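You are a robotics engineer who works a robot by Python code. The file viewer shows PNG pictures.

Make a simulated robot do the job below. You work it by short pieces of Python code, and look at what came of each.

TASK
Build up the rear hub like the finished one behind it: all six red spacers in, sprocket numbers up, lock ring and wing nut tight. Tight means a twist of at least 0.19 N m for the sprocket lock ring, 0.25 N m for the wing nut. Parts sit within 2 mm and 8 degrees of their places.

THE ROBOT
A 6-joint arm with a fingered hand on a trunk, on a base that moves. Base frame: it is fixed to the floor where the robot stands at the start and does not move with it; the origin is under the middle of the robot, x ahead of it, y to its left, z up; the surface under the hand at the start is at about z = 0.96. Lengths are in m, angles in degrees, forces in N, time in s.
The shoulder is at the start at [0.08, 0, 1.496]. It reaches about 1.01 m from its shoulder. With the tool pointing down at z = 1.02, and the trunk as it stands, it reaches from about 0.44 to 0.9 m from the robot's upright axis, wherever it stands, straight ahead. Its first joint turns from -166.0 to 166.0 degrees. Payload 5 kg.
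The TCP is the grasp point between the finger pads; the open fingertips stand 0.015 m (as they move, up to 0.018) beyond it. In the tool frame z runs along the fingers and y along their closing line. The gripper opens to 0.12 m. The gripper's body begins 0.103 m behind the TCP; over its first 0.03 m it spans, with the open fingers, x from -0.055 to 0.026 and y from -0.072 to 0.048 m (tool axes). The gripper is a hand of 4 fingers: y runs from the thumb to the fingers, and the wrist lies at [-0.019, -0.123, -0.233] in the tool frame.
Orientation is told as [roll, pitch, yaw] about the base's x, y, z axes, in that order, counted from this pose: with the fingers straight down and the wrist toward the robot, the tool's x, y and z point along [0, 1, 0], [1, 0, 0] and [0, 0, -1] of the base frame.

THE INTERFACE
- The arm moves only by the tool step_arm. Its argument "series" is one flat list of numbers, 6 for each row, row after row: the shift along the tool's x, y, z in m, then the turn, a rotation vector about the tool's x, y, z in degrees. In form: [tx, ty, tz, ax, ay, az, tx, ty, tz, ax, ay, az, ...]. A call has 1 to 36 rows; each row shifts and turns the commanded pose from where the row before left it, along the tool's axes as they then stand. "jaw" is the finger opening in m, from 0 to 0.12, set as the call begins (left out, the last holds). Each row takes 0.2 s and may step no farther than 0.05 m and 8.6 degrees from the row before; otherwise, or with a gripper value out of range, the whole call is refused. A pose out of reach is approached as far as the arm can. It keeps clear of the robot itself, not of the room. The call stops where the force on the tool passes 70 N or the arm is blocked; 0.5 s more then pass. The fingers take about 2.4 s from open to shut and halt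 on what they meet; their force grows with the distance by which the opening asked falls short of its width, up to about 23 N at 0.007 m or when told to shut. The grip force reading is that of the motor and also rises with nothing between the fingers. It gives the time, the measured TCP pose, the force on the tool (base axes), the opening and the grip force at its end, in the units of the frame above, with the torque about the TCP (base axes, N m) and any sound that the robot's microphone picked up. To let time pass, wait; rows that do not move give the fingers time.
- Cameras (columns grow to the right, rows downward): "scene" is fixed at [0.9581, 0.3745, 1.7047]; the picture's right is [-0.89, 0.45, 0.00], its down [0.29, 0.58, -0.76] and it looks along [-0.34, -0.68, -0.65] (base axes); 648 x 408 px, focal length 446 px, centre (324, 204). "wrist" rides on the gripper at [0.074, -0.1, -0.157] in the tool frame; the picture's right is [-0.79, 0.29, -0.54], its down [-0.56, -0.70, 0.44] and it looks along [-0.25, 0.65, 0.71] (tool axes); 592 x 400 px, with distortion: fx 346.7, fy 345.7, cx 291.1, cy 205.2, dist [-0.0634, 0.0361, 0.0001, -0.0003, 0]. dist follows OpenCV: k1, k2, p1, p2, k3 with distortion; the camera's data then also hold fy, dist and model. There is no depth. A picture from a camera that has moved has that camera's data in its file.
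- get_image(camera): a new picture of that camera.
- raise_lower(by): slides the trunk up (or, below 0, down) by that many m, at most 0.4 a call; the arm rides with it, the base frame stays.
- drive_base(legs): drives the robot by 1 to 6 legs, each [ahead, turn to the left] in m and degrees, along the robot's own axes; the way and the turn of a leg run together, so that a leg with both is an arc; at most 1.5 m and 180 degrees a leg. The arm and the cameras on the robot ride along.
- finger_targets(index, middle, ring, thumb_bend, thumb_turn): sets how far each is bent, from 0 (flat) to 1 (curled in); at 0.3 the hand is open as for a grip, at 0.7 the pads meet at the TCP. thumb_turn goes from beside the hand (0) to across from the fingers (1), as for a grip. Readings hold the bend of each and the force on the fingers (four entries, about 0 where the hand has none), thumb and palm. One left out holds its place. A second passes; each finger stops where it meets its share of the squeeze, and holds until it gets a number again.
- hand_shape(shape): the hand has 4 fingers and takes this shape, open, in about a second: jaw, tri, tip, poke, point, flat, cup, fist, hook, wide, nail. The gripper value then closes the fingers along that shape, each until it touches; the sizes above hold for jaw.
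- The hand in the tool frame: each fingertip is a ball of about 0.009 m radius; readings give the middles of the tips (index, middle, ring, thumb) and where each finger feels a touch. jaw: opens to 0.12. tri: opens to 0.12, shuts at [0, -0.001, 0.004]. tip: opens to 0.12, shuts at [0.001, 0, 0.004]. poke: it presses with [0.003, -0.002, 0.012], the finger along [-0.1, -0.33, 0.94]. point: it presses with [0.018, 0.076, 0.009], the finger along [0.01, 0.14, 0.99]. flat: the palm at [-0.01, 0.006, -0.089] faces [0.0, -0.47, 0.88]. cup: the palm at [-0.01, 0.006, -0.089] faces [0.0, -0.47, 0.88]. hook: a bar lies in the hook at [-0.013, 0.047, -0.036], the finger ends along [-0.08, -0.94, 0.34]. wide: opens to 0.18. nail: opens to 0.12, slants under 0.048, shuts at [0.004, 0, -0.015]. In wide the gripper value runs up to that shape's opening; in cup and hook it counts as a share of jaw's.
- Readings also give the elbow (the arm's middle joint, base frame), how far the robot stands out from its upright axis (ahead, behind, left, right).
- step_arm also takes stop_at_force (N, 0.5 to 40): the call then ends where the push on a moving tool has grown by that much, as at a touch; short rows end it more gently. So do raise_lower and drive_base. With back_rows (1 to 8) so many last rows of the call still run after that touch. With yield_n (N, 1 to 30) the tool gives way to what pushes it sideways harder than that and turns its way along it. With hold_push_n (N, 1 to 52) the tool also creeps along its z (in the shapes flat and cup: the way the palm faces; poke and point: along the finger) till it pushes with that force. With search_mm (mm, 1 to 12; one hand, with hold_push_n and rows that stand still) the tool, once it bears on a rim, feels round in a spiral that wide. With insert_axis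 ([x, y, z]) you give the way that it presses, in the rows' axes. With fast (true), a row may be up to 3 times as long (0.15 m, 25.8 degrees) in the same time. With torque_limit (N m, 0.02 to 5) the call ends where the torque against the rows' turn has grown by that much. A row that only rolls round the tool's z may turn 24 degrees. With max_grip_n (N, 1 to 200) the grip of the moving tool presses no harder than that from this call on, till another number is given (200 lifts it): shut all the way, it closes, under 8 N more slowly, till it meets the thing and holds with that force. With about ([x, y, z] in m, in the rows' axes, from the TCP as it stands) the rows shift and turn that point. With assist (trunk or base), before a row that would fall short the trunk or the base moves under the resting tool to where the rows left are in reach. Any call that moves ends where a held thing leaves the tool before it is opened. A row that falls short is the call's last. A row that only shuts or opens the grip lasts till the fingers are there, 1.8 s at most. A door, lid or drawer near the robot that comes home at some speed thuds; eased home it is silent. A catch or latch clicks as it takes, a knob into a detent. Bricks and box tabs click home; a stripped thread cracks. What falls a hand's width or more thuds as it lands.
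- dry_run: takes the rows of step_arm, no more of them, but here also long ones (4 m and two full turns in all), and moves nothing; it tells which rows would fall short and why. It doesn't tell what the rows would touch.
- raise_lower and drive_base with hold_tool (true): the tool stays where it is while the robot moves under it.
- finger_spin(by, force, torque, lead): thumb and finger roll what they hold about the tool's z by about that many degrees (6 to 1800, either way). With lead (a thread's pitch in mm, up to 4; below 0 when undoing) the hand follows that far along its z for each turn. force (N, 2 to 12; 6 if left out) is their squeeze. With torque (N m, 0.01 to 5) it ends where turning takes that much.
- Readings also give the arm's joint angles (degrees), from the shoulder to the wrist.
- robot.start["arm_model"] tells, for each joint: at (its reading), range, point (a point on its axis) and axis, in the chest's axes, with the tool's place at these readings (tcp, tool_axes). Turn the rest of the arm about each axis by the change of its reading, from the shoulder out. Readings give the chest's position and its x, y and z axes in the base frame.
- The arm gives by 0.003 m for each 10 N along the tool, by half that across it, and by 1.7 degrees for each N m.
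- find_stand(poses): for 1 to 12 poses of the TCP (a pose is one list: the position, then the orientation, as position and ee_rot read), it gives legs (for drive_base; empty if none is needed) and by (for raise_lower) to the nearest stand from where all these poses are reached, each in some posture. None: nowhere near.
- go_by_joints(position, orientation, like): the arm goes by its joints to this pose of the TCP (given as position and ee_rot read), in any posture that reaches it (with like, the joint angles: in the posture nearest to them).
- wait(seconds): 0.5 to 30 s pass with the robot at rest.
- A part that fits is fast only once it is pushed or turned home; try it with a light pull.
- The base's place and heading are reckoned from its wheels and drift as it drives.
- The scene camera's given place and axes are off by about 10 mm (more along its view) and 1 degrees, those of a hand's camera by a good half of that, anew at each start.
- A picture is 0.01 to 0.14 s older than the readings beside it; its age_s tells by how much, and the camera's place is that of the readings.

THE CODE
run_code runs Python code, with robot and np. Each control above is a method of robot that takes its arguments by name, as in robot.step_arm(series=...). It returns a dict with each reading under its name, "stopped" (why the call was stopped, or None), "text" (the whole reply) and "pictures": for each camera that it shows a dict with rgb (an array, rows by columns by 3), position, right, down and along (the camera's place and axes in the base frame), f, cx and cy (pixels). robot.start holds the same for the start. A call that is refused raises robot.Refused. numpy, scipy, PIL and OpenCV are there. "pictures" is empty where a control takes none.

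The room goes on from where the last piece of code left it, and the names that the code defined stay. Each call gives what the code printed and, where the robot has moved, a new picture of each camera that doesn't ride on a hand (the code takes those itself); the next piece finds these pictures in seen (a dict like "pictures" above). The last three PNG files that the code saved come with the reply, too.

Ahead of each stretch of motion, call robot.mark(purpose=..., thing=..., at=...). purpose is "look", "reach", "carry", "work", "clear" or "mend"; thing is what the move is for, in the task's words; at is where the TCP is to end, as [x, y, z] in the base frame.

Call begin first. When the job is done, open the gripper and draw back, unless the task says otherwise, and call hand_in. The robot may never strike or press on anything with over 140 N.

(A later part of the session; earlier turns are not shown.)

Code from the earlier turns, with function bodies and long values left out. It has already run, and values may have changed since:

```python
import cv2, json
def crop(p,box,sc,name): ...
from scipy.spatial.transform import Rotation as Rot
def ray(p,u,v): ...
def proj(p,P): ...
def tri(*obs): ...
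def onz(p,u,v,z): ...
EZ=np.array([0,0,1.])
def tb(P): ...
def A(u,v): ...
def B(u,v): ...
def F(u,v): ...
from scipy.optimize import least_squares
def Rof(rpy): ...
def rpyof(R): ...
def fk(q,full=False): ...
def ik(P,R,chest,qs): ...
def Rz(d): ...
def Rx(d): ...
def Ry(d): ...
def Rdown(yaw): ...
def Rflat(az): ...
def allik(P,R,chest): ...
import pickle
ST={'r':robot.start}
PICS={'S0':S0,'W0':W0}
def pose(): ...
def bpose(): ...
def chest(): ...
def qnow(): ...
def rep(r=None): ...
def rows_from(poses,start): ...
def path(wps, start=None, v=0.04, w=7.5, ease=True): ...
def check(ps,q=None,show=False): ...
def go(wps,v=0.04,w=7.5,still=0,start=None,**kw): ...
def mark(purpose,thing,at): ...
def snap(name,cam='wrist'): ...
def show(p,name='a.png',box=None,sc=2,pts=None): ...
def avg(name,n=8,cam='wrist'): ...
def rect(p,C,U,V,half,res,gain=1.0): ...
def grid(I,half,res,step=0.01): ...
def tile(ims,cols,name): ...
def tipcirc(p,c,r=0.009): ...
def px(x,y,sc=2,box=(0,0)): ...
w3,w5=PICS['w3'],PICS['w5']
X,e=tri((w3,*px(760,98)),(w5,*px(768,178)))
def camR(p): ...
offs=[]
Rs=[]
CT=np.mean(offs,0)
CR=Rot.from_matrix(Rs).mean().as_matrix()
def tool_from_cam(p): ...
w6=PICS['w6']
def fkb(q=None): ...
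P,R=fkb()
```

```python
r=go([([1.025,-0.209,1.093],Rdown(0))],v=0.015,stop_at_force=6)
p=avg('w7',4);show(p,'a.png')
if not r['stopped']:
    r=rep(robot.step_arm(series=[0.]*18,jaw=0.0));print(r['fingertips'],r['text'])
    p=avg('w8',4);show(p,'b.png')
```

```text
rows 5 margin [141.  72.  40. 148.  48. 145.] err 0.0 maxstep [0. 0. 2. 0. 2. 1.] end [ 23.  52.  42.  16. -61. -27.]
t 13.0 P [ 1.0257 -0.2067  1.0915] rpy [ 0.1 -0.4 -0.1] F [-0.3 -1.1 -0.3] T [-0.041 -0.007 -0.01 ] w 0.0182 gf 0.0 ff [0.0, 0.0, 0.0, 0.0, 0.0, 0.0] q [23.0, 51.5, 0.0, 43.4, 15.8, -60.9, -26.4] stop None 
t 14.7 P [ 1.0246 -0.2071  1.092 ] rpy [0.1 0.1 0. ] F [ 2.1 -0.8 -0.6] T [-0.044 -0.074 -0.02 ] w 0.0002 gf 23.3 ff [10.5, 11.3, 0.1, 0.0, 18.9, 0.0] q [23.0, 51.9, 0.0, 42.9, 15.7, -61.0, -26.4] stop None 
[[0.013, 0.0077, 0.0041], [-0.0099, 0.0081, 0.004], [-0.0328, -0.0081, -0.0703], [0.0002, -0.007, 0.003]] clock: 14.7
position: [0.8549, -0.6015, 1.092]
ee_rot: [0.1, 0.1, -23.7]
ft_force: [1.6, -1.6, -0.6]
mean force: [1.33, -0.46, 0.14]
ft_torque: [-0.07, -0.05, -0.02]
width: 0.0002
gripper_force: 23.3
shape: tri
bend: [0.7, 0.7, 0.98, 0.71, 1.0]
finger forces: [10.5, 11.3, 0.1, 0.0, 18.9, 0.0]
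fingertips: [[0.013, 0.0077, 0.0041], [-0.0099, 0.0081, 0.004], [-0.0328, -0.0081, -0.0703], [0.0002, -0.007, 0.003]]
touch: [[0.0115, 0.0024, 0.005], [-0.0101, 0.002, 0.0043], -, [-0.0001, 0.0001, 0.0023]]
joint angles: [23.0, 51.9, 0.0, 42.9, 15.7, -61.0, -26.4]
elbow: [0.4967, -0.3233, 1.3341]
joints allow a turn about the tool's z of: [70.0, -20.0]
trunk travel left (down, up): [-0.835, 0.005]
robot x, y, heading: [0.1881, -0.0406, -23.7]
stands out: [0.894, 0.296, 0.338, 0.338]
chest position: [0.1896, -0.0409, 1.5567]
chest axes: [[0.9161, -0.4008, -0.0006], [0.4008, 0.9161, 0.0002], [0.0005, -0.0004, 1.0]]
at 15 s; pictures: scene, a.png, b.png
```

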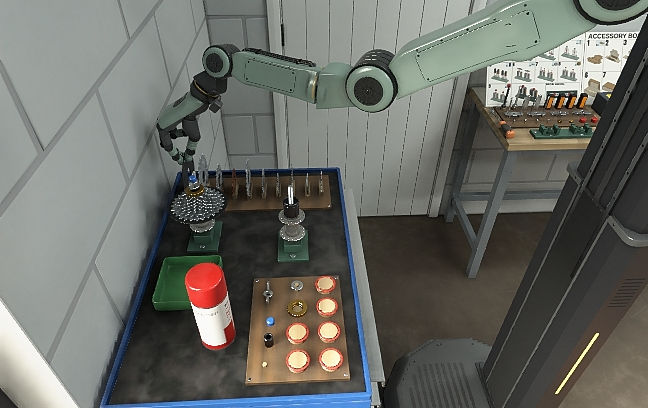

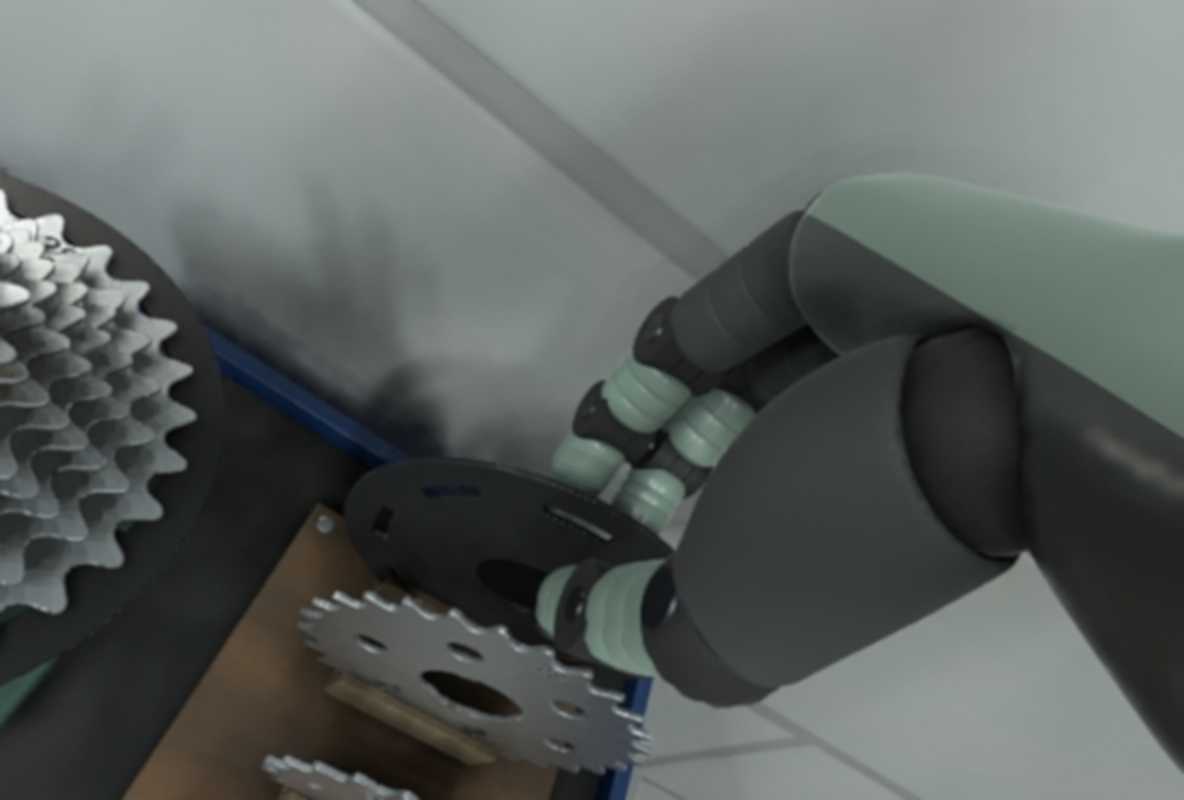

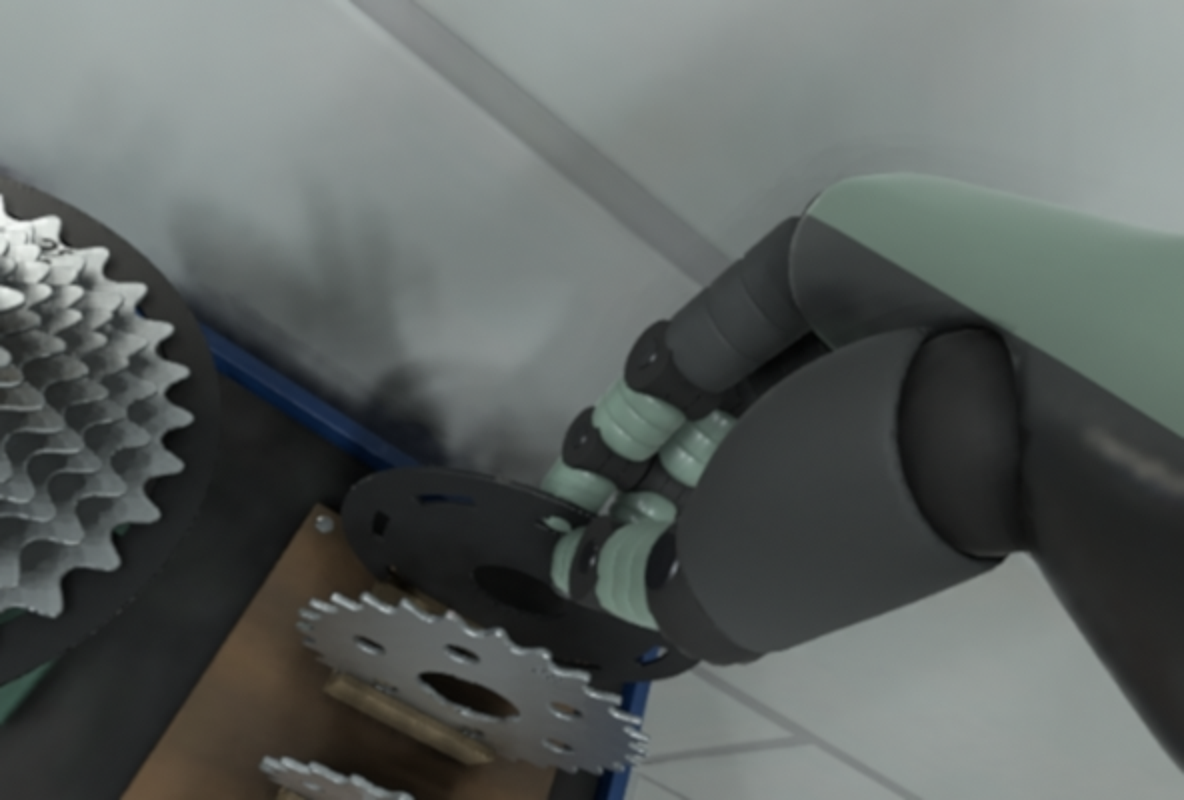

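```python
HUB=np.array([0.765,-0.004]);REF=np.array([0.971,-0.047])
RACK={0:(15,0.033),1:(11,0.025),2:(19,0.041),3:(13,0.029),4:(17,0.037),5:(24,0.051),6:(0,0.037),7:(21,0.045),8:(28,0.059)}
def rackX(i): return 0.6875+0.0376*i
STACK={'r':0.03}
def hand_spheres(w=0.0):
    h=w/2;S=[]
    def seg(a,b,r,n=4):
        for t in np.linspace(0,1,n): S.append(np.r_[np.array(a)*(1-t)+np.array(b)*t,r])
    for x in (0.012,-0.011):
        seg((x,0.009+h,0.004),(x,0.04+h*0.55,-0.04),0.0095);seg((x,0.04+h*0.55,-0.04),(x,0.036,-0.09),0.012)
    seg((-0.034,0.03,-0.05),(-0.034,-0.008,-0.048),0.012);seg((-0.034,0.03,-0.05),(-0.034,0.03,-0.09),0.012)
    seg((0,-0.009-h,0.003),(0,-0.03-h*0.5,-0.045),0.0105);seg((0,-0.03-h*0.5,-0.05),(0,-0.04,-0.105),0.018)
    for x in (0.005,-0.035): seg((x,0.022,-0.1),(x,-0.06,-0.15),0.024)
    seg((-0.019,-0.07,-0.165),(-0.019,-0.123,-0.233),0.048);seg((0.074,-0.1,-0.157),(0.08,-0.115,-0.175),0.022,2)
    return np.array(S)
def dcyl(X,c,r,z0,z1):
    a=np.linalg.norm(X[:,:2]-c,axis=1)-r;b=np.maximum(z0-X[:,2],X[:,2]-z1)
    return np.where((a>0)&(b>0),np.hypot(a,b),np.maximum(a,b))
def obst(X):
    D={'table':np.where(X[:,0]>0.57,X[:,2]-0.975,1),'wall':1.10-X[:,0],'can':dcyl(X,np.array([0.905,0.235]),0.036,0.9,1.17),
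       'ref':np.minimum(dcyl(X,REF,0.067,0.9,1.085),dcyl(X,REF,0.04,0.9,1.15)),
       'hub':np.minimum(np.minimum(dcyl(X,HUB,STACK['r'],0.9,1.072),dcyl(X,HUB,0.0175,0.9,1.108)),dcyl(X,HUB,0.005,0.9,1.148))}
    for i,(n,r) in RACK.items():
        a=np.hypot(X[:,1]+0.209,X[:,2]-0.975-r)-r;b=np.abs(X[:,0]-rackX(i))-0.001
        D['s%d'%i]=np.where((a>0)&(b>0),np.hypot(a,b),np.maximum(a,b))
    return D
def disc(c,r,axis=1):
    t=np.linspace(0,2*np.pi,24,endpoint=False);u,v=[np.eye(3)[k] for k in range(3) if k!=axis]
    return np.array([np.r_[np.array(c)+rr*(np.cos(a)*u+np.sin(a)*v),0.001] for a in t for rr in (r,0.019)])
def clear(ps,S,lim=0.02,skip=0):
    best={}
    for k,(P,R) in enumerate(ps):
        if k<skip: continue
        for n,d in obst(P+S[:,:3]@R.T).items():
            m=(d-S[:,3]).min()
            if m<best.get(n,(9,))[0]: best[n]=(round(float(m),4),k)
    print('clear',{n:v for n,v in best.items() if v[0]<lim})
def jmid(a,b,f,qa=None):
    # orientation reached by going part of the way in joint space
    ch=chest();qa,_=ik(*a,ch,qnow() if qa is None else qa)
    qb=[o[0] for o in allik(*b,ch) if o[0][4]<0][0]
    return [ch[1]@fk(qa+(qb-qa)*t)[1] for t in f]
P,R=bpose()
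def flatpose(c,az,off):  # put the tool-frame point off at c
    R=Rflat(az);return np.array(c)-R@np.array(off),R
end=flatpose([HUB[0],HUB[1],1.175],30,[-0.002,0,0.049])
a=(np.array([1.02,-0.207,1.2]),Rdown(0))
Rm=jmid(a,end,[0.12,0.45,0.8])
wps=[([1.027,-0.207,1.125],Rdown(0)),a,([0.97,-0.19,1.235],Rm[0]),([0.87,-0.13,1.235],Rm[1]),([0.77,-0.06,1.205],Rm[2]),end]
ps=path(wps,v=0.04,w=8);check(ps,show=True)
clear(ps,hand_spheres());clear(ps,disc([0,0,0.049],0.066),0.04)
```

```text
[[  23.   52.   46.   15.  -64.  -25.    0.]
 [  23.   53.   52.   14.  -71.  -23.    0.]
 [  23.   53.   57.   14.  -76.  -22.    0.]
 [  24.   52.   63.   15.  -81.  -15.    0.]
 [  25.   49.   72.   17.  -87.   -7.    0.]
 [  26.   46.   78.   19.  -90.    1.    0.]
 [  27.   43.   82.   21.  -92.    8.    0.]
 [  28.   41.   86.   22.  -94.   16.    0.]
 [  29.   38.   90.   24.  -96.   24.    0.]
 [  30.   35.   94.   26.  -97.   32.    0.]
 [  30.   33.   98.   28.  -98.   40.    0.]
 [  31.   30.  102.   29.  -98.   48.    0.]
 [  32.   27.  106.   31.  -99.   56.    0.]
 [  32.   24.  109.   33. -100.   64.    0.]
 [  33.   21.  112.   34. -101.   72.    0.]
 [  33.   17.  116.   36. -100.   79.    0.]
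 [  34.   14.  119.   38. -100.   87.    0.]
 [  34.   10.  121.   39.  -99.   94.    0.]
 [  34.    6.  124.   40.  -97.  101.    0.]
 [  34.    3.  126.   42.  -96.  108.    0.]
 [  35.    0.  127.   43.  -96.  115.    0.]
 [  35.   -3.  128.   44.  -94.  121.    0.]
 [  35.   -6.  129.   46.  -93.  128.    0.]
 [  35.   -7.  130.   46.  -92.  130.    0.]]
rows 24 margin [129.  59.  17. 118.  14.  42.] err 0.0 maxstep [1. 4. 9. 2. 6. 8.] end [ 35.  -7. 130.  46. -92. 130.]
clear {}
clear {'table': (0.0247, 0), 'ref': (0.008, 9), 'hub': (0.0184, 17), 's8': (0.0196, 3)}
at 15 s; pictures: none, as the robot has not moved
```

```python
wps=[([1.027,-0.207,1.125],Rdown(0)),([1.02,-0.209,1.205],Rdown(0)),([0.95,-0.21,1.24],Rm[0]),([0.83,-0.17,1.245],Rm[1]),([0.75,-0.08,1.215],Rm[2]),end]
ps=path(wps,v=0.04,w=8)
clear(ps,hand_spheres());clear(ps,disc([0,0,0.049],0.066),0.05)
mark('carry','spoke guard',end[0])
r=go(wps,v=0.04,w=8,still=1);print(r['fingertips'])
p=avg('w9');show(p,'a.png')
S=avg('S4',cam='scene');show(S,'b.png',(230,120,400,270),7)
```

```text
clear {}
clear {'table': (0.0248, 0), 'ref': (0.0413, 0), 'hub': (0.0267, 17), 's8': (0.0205, 3)}
rows 24 margin [124.  59.  17. 118.  10.  42.] err 0.0 maxstep [ 2.  4. 10.  2.  7.  8.] end [ 35.  -7. 130.  46. -92. 130.]
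t 20.1 P [ 0.7257 -0.0303  1.1737] rpy [-120.4   89.9   89.3] F [ 0.8 -0.2 -0.4] T [-0.012  0.027  0.   ] w 0.0002 gf 23.2 ff [10.3, 10.7, 0.1, 0.1, 20.6, 0.0] q [34.9, -7.0, 0.0, 129.4, 46.4, -92.0, 130.1] stop None 
[[0.0108, 0.0088, 0.0044], [-0.0117, 0.0073, 0.0041], [-0.0332, -0.0056, -0.0782], [0.0009, -0.0071, 0.0033]]
at 20 s; pictures: scene, a.png, b.png
```

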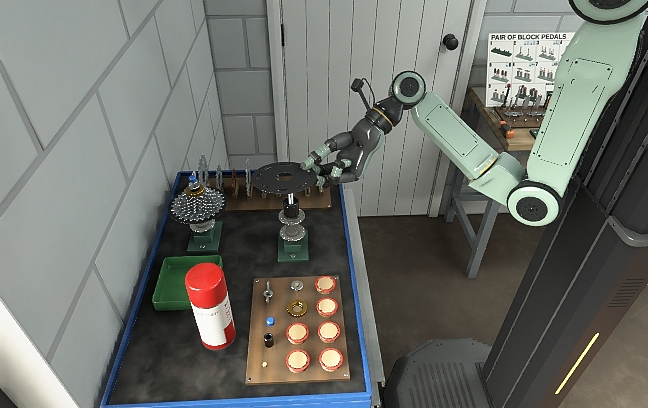

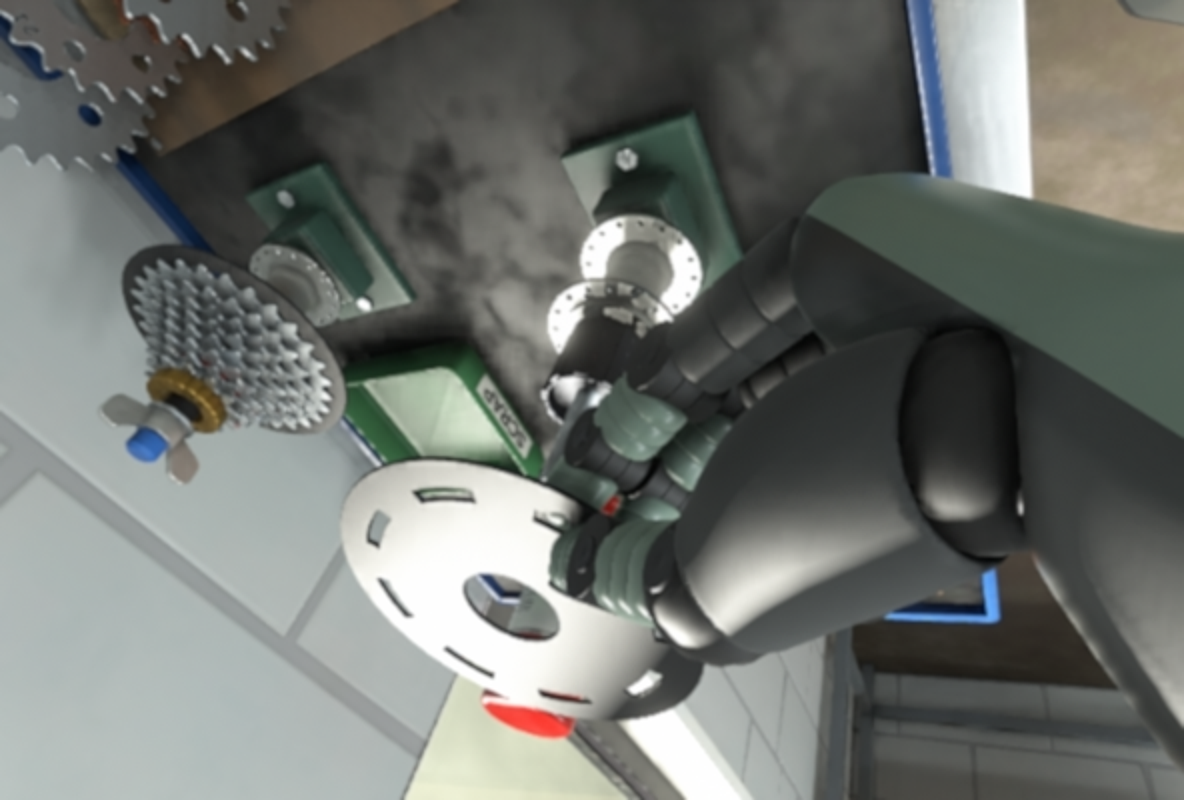

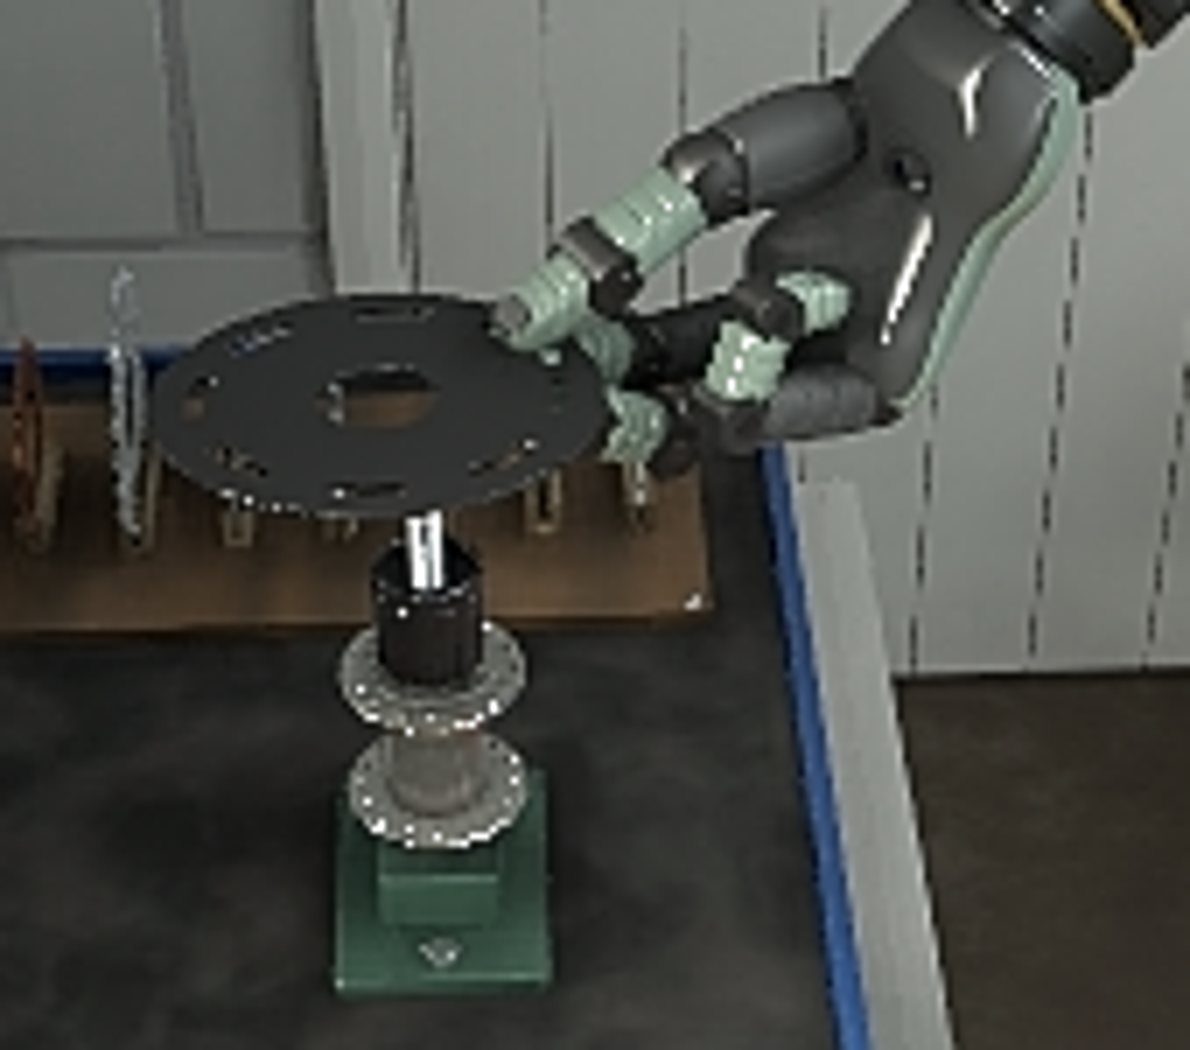

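```python
pickle.dump(PICS,open('pics.pkl','wb'))
OBS={
'bNR':{'W0':px(430,62),'w1':px(377,169),'w2':px(357,314),'S1':px(740,90,7,(230,265))},
'bFR':{'W0':px(652,40),'w1':px(593,117),'w2':px(532,240),'S1':px(188,108,7,(230,265))},
'bNL':{'w2':px(139,27),'S1':px(810,770,7,(230,265))},
'hubL':{'W0':px(663,152),'w1':px(593,231),'w2':px(524,343),'S1':px(857,725,6,(150,135))},
'hubR':{'w2':px(594,435),'w3':px(139,306),'w9':px(627,159)},
'rNL':{'w2':px(602,634),'w3':px(196,563),'S1':px(1272,528,8,(170,140))},
'rNR':{'w2':px(729,796),'w3':px(431,690),'S1':px(1250,293,8,(170,140))},
'rFL':{'w6':px(286,550),'w7':px(325,524)},
'refL':{'w3':px(299,87),'w5':px(189,177),'w9':px(364,303),'S1':px(314,668,6,(150,135))},
'refR':{'w3':px(398,161),'w5':px(315,263),'w9':px(286,199)},
'28a':{'w3':px(489,390,7,(200,30)),'w5':px(502,236,6,(160,100)),'w6':px(314,661),'w7':px(370,643)},
'28b':{'w3':px(646,342,7,(200,30)),'w5':px(662,200,6,(160,100)),'w6':px(392,668),'w7':px(464,652),'w9':px(5,107)},
'28c':{'w3':px(792,461,7,(200,30)),'w5':px(816,317,6,(160,100)),'w6':px(481,712),'w7':px(568,708)},
'28d':{'w3':px(768,616,7,(200,30)),'w5':px(800,457,6,(160,100)),'w6':px(483,749),'w7':px(560,745)},
'refC1':{'w3':px(385,196),'w5':px(294,312),'w9':px(324,167)},
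'refC2':{'w3':px(424,154),'w5':px(352,247),'w9':px(249,199)},
'refC3':{'w3':px(258,105),'w5':px(132,205),'w9':px(412,299),'S1':px(408,692,6,(150,135))},
'hubC1':{'w2':px(568,470),'w3':px(103,364),'w9':px(693,116)},
'hubC2':{'w2':px(623,424),'w3':px(196,283),'w9':px(564,158),'w5':px(19,464)},
'hubC3':{'W0':px(603,160),'w1':px(535,243),'w2':px(478,355),'S1':px(953,745,6,(150,135))},
}
OBS['28a']['w9']=px(90,114)
def patches(items,name,half=9,sc=9,cols=8):
    ims=[]
    for lab,v,(u,w_) in items:
        M=np.array([[1/sc,0,u-half],[0,1/sc,w_-half]]);I=cv2.warpAffine(PICS[v]['rgb'],M,(2*half*sc,2*half*sc),flags=cv2.INTER_CUBIC|cv2.WARP_INVERSE_MAP)
        I=np.clip(I*(230/max(60,np.percentile(I,99))),0,255).astype(np.uint8)
        cv2.drawMarker(I,(half*sc,half*sc),(255,0,0),cv2.MARKER_CROSS,9,1);cv2.putText(I,lab+' '+v,(2,12),0,0.42,(255,255,0),1);ims.append(I)
    tile(ims,cols,name)
patches([(k,v,uv) for k,o in OBS.items() for v,uv in o.items()],'a.png',cols=9)
show(PICS['w9'],'b.png',(260,40,380,220),7)
```

```text
at 20 s; pictures: a.png, b.png
```

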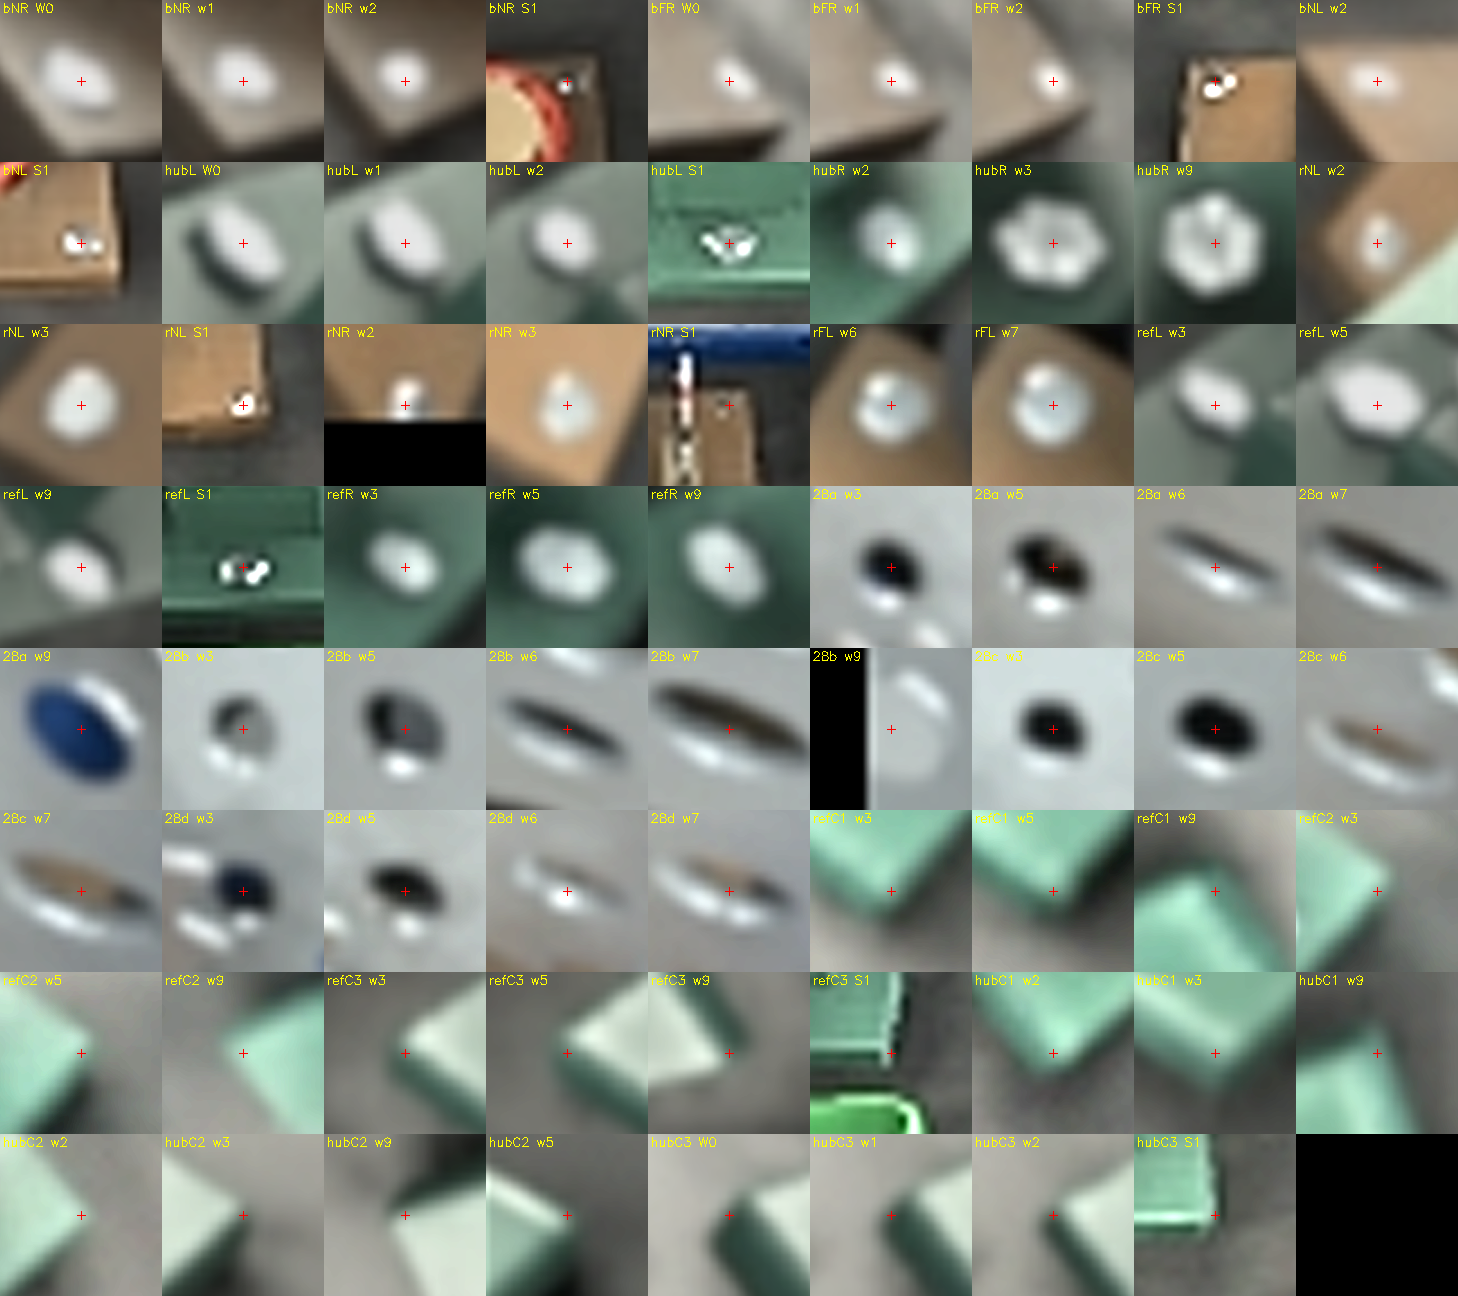

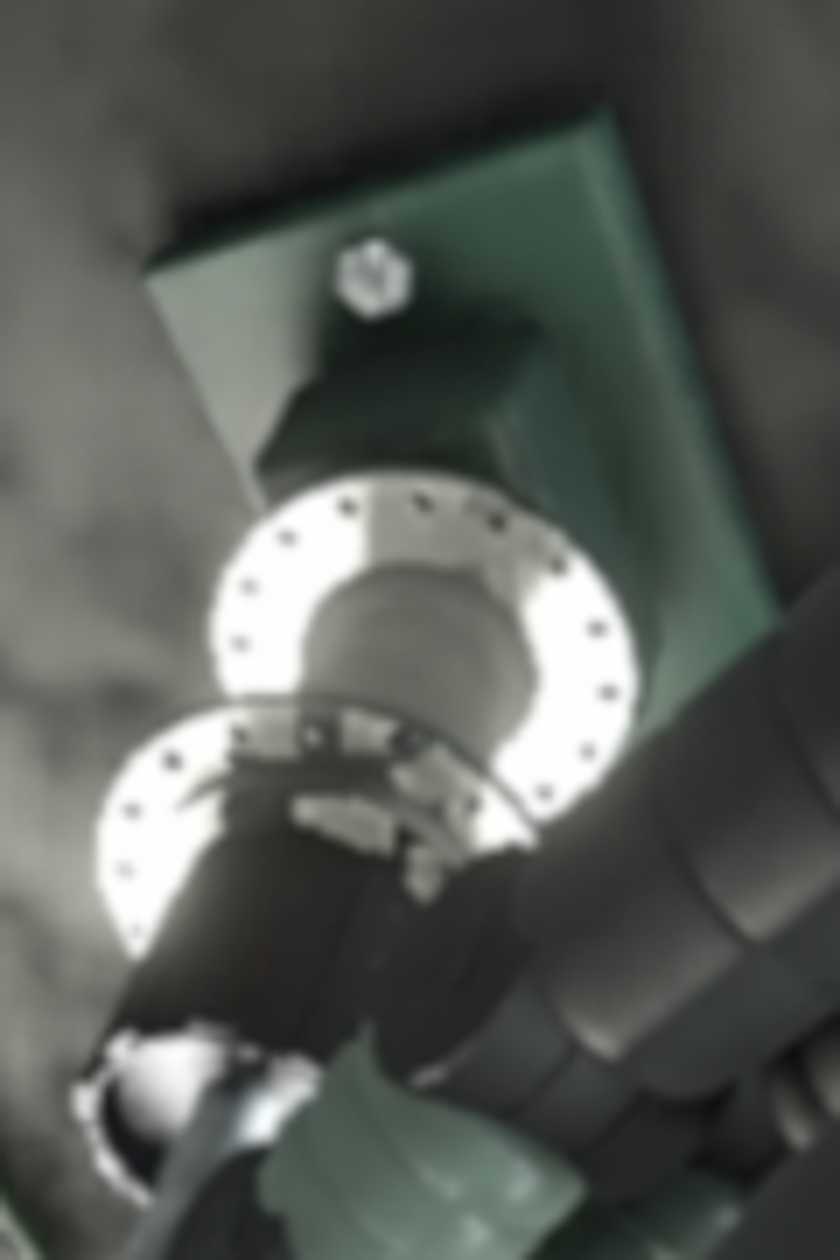

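```python
del OBS['28b']['w9']
OBS['28a']['w9']=(OBS['28a']['w9'][0]-0.2,OBS['28a']['w9'][1]+0.3)
HOLES={'w9':([px(*a,7,(260,40)) for a in [(240,643),(248,586),(288,539),(348,506),(421,502),(497,520),(560,565),(598,628),(608,693),(588,751),(545,793)]],[px(*a,7,(260,40)) for a in [(125,869),(132,811),(173,761),(239,736),(474,803)]]),
 'w3':([px(*a,6) for a in [(362,593),(386,641),(381,691),(348,735),(289,764),(211,770),(127,759),(47,722)]],[px(*a,6) for a in [(387,358),(413,413),(406,466),(27,473)]])}
TIPS=[('w5',0,px(288,302,7,(250,190))),('w5',1,px(492,427,7,(250,190))),('w3',1,px(588,267,5,(220,150))),('w3',0,px(472,176,5,(220,150)))]
def rv(v): return cv2.Rodrigues(np.array(v,float))[0]
def mkcam(p,P,R,mt):  # camera of a picture from a tool pose and the mount correction
    Rc=R@CR@rv(mt[3:6]);q=dict(p);q['position']=P+R@(CT+mt[:3]);q['right'],q['down'],q['along']=Rc.T;return q
def toolmean(p):
    P1,R1=p['tool'];P2,R2=tool_from_cam(p);return (P1+P2)/2,Rot.from_matrix([R1,R2]).mean().as_matrix()
PRE=('W0','w1','w2')
def BA():
    views=sorted({v for o in OBS.values() for v in o if v[0]!='S'}|set(HOLES));names=list(OBS)
    X0=[]
    for k in names: X0.append(tri(*[(PICS[v],*uv) for v,uv in OBS[k].items()])[0])
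    T0={v:toolmean(PICS[v]) for v in views}
    def unpack(x):
        mt=x[:6];sc=x[6:12];dr=x[12:15];hb=x[15:22];pv=x[22:22+6*len(views)].reshape(-1,6);X=x[22+6*len(views):].reshape(-1,3);C={}
        for v,d in zip(views,pv):
            P,R=T0[v];P=P+d[:3];R=rv(d[3:])@R
            if v in PRE: Q=rv([0,0,dr[2]]);P=Q@P+[dr[0],dr[1],0];R=Q@R
            C[v]=mkcam(PICS[v],P,R,mt)
        s=dict(PICS['S1']);s['position']=s['position']+sc[:3];s['right'],s['down'],s['along']=(rv(sc[3:])@camR(PICS['S1'])).T;C['S1']=s
        return mt,sc,dr,hb,pv,X,C
    def f(x,det=False):
        mt,sc,dr,hb,pv,X,C=unpack(x);r=[];lab=[]
        for k,Xk in zip(names,X):
            for v,uv in OBS[k].items():
                s=1.0 if ('C' in k or k[:2]=='28') else 0.4
                r+=list((proj(C[v],Xk)[0]-uv)/s);lab+=[(k,v)]*2
        for v,(lo,hi) in HOLES.items():
            for pts,z,ph in ((lo,hb[2],hb[5]),(hi,hb[3],hb[6])):
                t=ph+np.arange(16)*np.pi/8;uv=proj(C[v],np.stack([hb[0]+hb[4]*np.cos(t),hb[1]+hb[4]*np.sin(t),np.full(16,z)],1))
                for a in pts:
                    d=uv-a;r+=list(d[np.argmin((d**2).sum(1))]/0.4);lab+=[('hole',v)]*2
        for v,i,uv in TIPS:
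            r+=list((proj(mkcam(PICS[v],np.zeros(3),np.eye(3),mt),np.array(PICS[v]['tips'][i]))[0]-uv)/2.0);lab+=[('tip',v)]*2
        n=len(r)
        r+=list(((X[names.index('hubL')]+X[names.index('hubR')])[:2]/2-hb[:2])/0.0005)
        r+=list(mt[:3]/0.004)+list(mt[3:]/0.008)+list(sc[:3]/0.01)+list(sc[3:]/0.017)+list(dr/[0.005,0.005,0.01])+list((pv[:,:3]/0.0005).ravel())+list((pv[:,3:]/0.0015).ravel())
        if det: return [(l,round(a,1)) for l,a in zip(lab,r[:n]) if abs(a)>1.8],np.std(r[:n])
        return np.array(r)
    best=None
    x0=np.r_[np.zeros(15),HB0,np.zeros(6*len(views)),np.ravel(X0)]
    s=least_squares(f,x0,loss='soft_l1',f_scale=2,x_scale=0.001)
    mt,sc,dr,hb,pv,X,C=unpack(s.x);sd=np.sqrt(np.diag(np.linalg.inv(s.jac.T@s.jac)))
    print('cost',s.cost,f(s.x,True));print('mount',mt*1000,'sd',sd[:6]*1000);print('scene',sc*1000,'drift',dr*1000);print('hub',hb,'sd',sd[15:19]*1000)
    for v,d in zip(views,pv): print(v,(d*1000).round(1))
    return mt,hb,dict(zip(names,X)),C
# starting values for the flange holes
for v,(lo,hi) in HOLES.items():
  for pts in (lo,hi):
    def g(x): return [np.linalg.norm(onz(PICS[v],*a,x[2])[:2]-x[:2])-0.025 for a in pts]
    x=least_squares(g,[0.765,0,1.04]).x;an=[np.arctan2(*(onz(PICS[v],*a,x[2])[:2]-x[:2])[::-1]) for a in pts];print(v,x,np.degrees(an).round(1)%22.5)
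```

```text
w9 [ 0.6379 -0.1516  1.2723] [11.6 11.6 11.6 11.6 11.6 11.6 11.6 11.6 11.6 11.6 11.6]
w9 [ 0.7506 -0.0251  1.0623] [20.6 21.9 21.8  0.2  1.4]
w3 [ 0.5779 -0.1477  1.3203] [22.4 22.4 22.4 22.4 22.4 22.4 22.4 22.4]
w3 [ 0.7571 -0.0155  1.0734] [21.8 22.  21.6  1.3]
at 20 s; pictures: none, as the robot has not moved
```

```python
for v,(lo,hi) in HOLES.items():
  for pts,z in ((lo,1.012),(hi,1.06)):
    Pp=np.array([onz(PICS[v],*a,z)[:2] for a in pts])
    x=least_squares(lambda x:np.linalg.norm(Pp-x[:2],axis=1)-x[2],[0.765,0,0.025]).x
    print(v,x,np.degrees(np.arctan2(*(Pp-x[:2]).T[::-1])).round(1)%22.5)
HB0=[0.768,-0.005,1.012,1.06,0.025,np.radians(11.25),0.0]
res=[]
for ph in (0,11.25):
    HB0[5]=np.radians(ph);res.append(BA())
```

```text
w9 [ 0.7513 -0.0249  0.0248] [ 0.   1.1  1.1  0.4  0.5  0.4  0.5 22.3 21.8 21.3 21.5]
w9 [ 0.752  -0.0235  0.0253] [20.6 22.  21.8  0.2  1.3]
w3 [ 0.7648 -0.0091  0.0259] [0.7 1.7 1.3 0.4 0.2 0.5 0.8 0. ]
w3 [ 0.7674 -0.007   0.0264] [21.8 22.  21.6  1.3]
cost 28.880495313720026 ([(('refC1', 'w9'), np.float64(-1.9))], np.float64(0.463086296957607))
mount [-0.0933 -0.4852  7.5229 -4.4748  8.1657 -8.4652] sd [0.5831 1.0753 1.0761 1.775  1.7161 2.3019]
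scene [-1.9064 -0.9727  6.2599 -3.9876  5.213   7.5616] drift [-3.2423 -0.9377 -8.4921]
hub [ 0.7614 -0.0146  1.0064  1.0568  0.0256  0.0113  0.006 ] sd [1.3511 1.029  1.8889 1.6623]
W0 [ 0.2 -0.5  0.2  0.3 -0.7 -0.8]
w1 [-0.3  0.  -0.4 -0.5  0.7  0.2]
w2 [ 0.   0.4  0.3  0.6 -0.3  0.6]
w3 [ 0.   0.1 -0.1  0.8  0.  -0.2]
w5 [-0.1 -0.3 -0.2 -0.9  0.5 -0.1]
w6 [ 0.1 -0.4  0.1 -0.4 -0.2  0. ]
w7 [-0.2  0.5 -0.2  0.3  0.1 -0.1]
w9 [ 0.2  0.1  0.2 -0.1 -0.3  0.6]
cost 366.02751538394375 ([(('refC1', 'w9'), np.float64(-1.8)), (('hole', 'w9'), np.float64(-2.8)), (('hole', 'w9'), np.float64(-5.1)), (('hole', 'w9'), np.float64(4.2)), (('hole', 'w9'), np.float64(-4.7)), (('hole', 'w9'), np.float64(9.1)), (('hole', 'w9'), np.float64(-2.1)), (('hole', 'w9'), np.float64(13.5)), (('hole', 'w9'), np.float64(3.9)), (('hole', 'w9'), np.float64(-12.6)), (('hole', 'w9'), np.float64(5.4)), (('hole', 'w9'), np.float64(-11.5)), (('hole', 'w9'), np.float64(3.1)), (('hole', 'w9'), np.float64(-8.5)), (('hole', 'w9'), np.float64(-3.6)), (('hole', 'w9'), np.float64(5.6)), (('hole', 'w9'), np.float64(8.5)), (('hole', 'w9'), np.float64(3.8)), (('hole', 'w9'), np.float64(-2.2)), (('hole', 'w9'), np.float64(2.5)), (('hole', 'w3'), np.float64(6.5)), (('hole', 'w3'), np.float64(3.3)), (('hole', 'w3'), np.float64(5.4)), (('hole', 'w3'), np.float64(-7.4)), (('hole', 'w3'), np.float64(4.5)), (('hole', 'w3'), np.float64(-15.1)), (('hole', 'w3'), np.float64(9.4)), (('hole', 'w3'), np.float64(-11.1)), (('hole', 'w3'), np.float64(10.8)), (('hole', 'w3'), np.float64(-6.4)), (('hole', 'w3'), np.float64(9.2)), (('hole', 'w3'), np.float64(-4.0)), (('hole', 'w3'), np.float64(6.1)), (('hole', 'w3'), np.float64(-1.9)), (('hole', 'w3'), np.float64(-5.7))], np.float64(3.038250320313484))
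mount [  0.3586  -0.4224   8.0864  -2.8934  10.6462 -12.1773] sd [0.5487 1.0264 1.076  1.8356 1.4154 2.2241]
scene [-5.9707  2.2087  7.6955 -3.893   3.5789 12.1217] drift [-5.0003 -1.3241 -8.2789]
hub [ 0.7621 -0.0132  1.0084  1.0544  0.0265  0.1753  0.0222] sd [1.3834 1.1178 2.0018 1.7451]
W0 [ 0.3 -0.6  0.   0.1 -0.4 -1. ]
w1 [-0.3  0.  -0.4 -0.5  0.7  0.2]
w2 [-0.1  0.6  0.3  1.1 -0.1  1. ]
w3 [ 0.2  0.1 -0.1 -0.5 -0.3 -0.2]
w5 [ 0.  -0.3 -0.1 -0.6 -0.  -0.3]
w6 [ 0.  -0.2  0.  -0.2  0.   0.1]
w7 [-0.1  0.5 -0.2  0.3 -0.1 -0.2]
w9 [-0.  -0.   0.3 -0.3 -0.7  0.1]
at 20 s; pictures: none, as the robot has not moved
```

```python
MT,HB,PTS,CAMS=res[0];HUB=HB[:2].copy()
for k,v in PTS.items(): print(k,v)
REF=(PTS['refL']+PTS['refR'])[:2]/2
def cam(n):
    p=PICS[n]
    if n[0]=='S':
        q=dict(p);q.update({k:CAMS['S1'][k] for k in('position','right','down','along')});return q
    return CAMS[n] if n in CAMS else mkcam(p,*toolmean(p),MT)
def tcam(n): return mkcam(PICS[n],np.zeros(3),np.eye(3),MT)
from scipy.ndimage import map_coordinates,gaussian_filter1d
def circ(c,nrm,r,t,ref=None):
    nrm=np.array(nrm,float);nrm=nrm/np.linalg.norm(nrm);ref=np.array([1.,0,0]) if ref is None else np.array(ref,float)
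    u=ref-nrm*(ref@nrm);u/=np.linalg.norm(u);v=np.cross(nrm,u);t=np.atleast_1d(t)
    return np.array(c)+r*(np.cos(t)[:,None]*u+np.sin(t)[:,None]*v)
def edgepts(p,uv,nr,L=5,sign=0,ch=None,thr=4):
    G=p['rgb'].astype(float);G=G.mean(2) if ch is None else G@np.array(ch);s=np.arange(-L,L+.01,0.1);out=[]
    for a,n in zip(uv,nr):
        pr=map_coordinates(G,[a[1]+s*n[1],a[0]+s*n[0]],order=3,mode='nearest');g=gaussian_filter1d(pr,4,order=1)*10
        g=np.abs(g) if sign==0 else g*sign;k=np.argmax(g)
        if g[k]>thr and 2<k<len(s)-3: out.append(a+s[k]*n)
    return np.array(out).reshape(-1,2)
def circ_edges(p,c,nrm,r,t,**kw):
    uv=proj(p,circ(c,nrm,r,t));tg=proj(p,circ(c,nrm,r,t+0.01))-uv;nr=np.stack([tg[:,1],-tg[:,0]],1);nr/=np.linalg.norm(nr,axis=1)[:,None]
    nr*=np.sign(((uv-proj(p,np.array(c))[0])*nr).sum(1))[:,None]
    return edgepts(p,uv,nr,**kw)
TT=np.linspace(0,2*np.pi,721)
def circ_res(p,c,nrm,r,pts):
    uv=proj(p,circ(c,nrm,r,TT));pts=np.array(pts);k=np.argmin(((pts[:,None]-uv[None,:-1])**2).sum(2),1);tg=uv[k+1]-uv[k];tg/=np.linalg.norm(tg,axis=1)[:,None]
    d=pts-uv[k];return d[:,0]*tg[:,1]-d[:,1]*tg[:,0]
p=tcam('w9')
outer=[px(*a) for a in [(341,530),(352,490),(385,466),(440,459),(500,466),(360,585),(400,635),(450,674),(590,718),(640,718),(690,700)]]
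hole=[px(*a) for a in [(464,590),(472,576),(495,573),(525,582),(557,622),(545,638),(520,637),(490,624),(472,607)]]
def g(x,outer,hole):
    n=np.array([x[3],1,x[4]]);n/=np.linalg.norm(n)
    return np.r_[circ_res(p,x[:3],n,x[5],outer),circ_res(p,x[:3],n,x[6],hole),((np.array([0,0.0001,0.0025])-x[:3])@n)/0.0003]
x=least_squares(g,[0,0,0.05,0,0,0.065,0.018],args=(outer,hole),x_scale=[.001,.001,.001,.02,.02,.001,.001]).x;print(x,g(x,outer,hole).round(1))
n=[x[3],1,x[4]]
show(p,'a.png',(160,215,360,375),6,pts=np.r_[circ(x[:3],n,x[5],TT[::8]),circ(x[:3],n,x[6],TT[::16])])
P,R=toolmean(PICS['w9']);print(P+R@x[:3],R@n)
S=cam('S4');show(S,'b.png',(230,140,350,270),8,pts=np.r_[circ(P+R@x[:3],R@n,x[5],TT[::8]),circ(P+R@x[:3],R@n,x[6],TT[::16]),circ([*HUB,1.103],EZ,0.0172,TT[::20]),[[*HUB,1.143]]])
ims=[]
for v in ('W0','w1','w3','w9'):
    c=cam(v);d=np.r_[HUB-c['position'][:2],0];d/=np.linalg.norm(d);ims.append(grid(rect(c,[*HUB,1.1],np.cross(d,EZ),EZ,0.055,0.00018,2.0),0.055,0.00018))
tile(ims,2,'c.png')
```

```text
bNR [0.6681 0.0916 0.9672]
bFR [0.8383 0.0934 0.9677]
bNL [0.6652 0.3177 0.9687]
hubL [0.7617 0.0252 0.9705]
hubR [ 0.7615 -0.055   0.9707]
rNL [ 0.6701 -0.1526  0.9647]
rNR [ 0.6716 -0.2798  0.9644]
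rFL [ 1.0386 -0.1489  0.9756]
refL [ 0.9715 -0.013   0.9699]
refR [ 0.9738 -0.0927  0.969 ]
28a [ 0.9909 -0.1768  1.0253]
28b [ 0.9916 -0.1953  1.0566]
28c [ 0.9924 -0.2312  1.0566]
28d [ 0.9911 -0.2491  1.0262]
refC1 [ 0.9399 -0.1012  0.9637]
refC2 [ 1.005  -0.1006  0.9648]
refC3 [ 0.9371 -0.0053  0.9652]
hubC1 [ 0.7266 -0.0632  0.9665]
hubC2 [ 0.7963 -0.0623  0.9642]
hubC3 [0.7258 0.0334 0.9647]
[-0.005  -0.005   0.0561 -0.1178  0.0834  0.0655  0.017 ] [-0.6 -0.4 -0.2 -0.8  0.3 -0.4  0.6  1.2 -1.2 -0.4  2.   0.8  0.7  0.2  0.4 -1.1 -0.4 -0.5 -0.1 -0.1  0. ]
[0.7708 0.0021 1.1772] [ 0.0143  0.1444 -0.9999]
at 20 s; pictures: a.png, b.png, c.png
```

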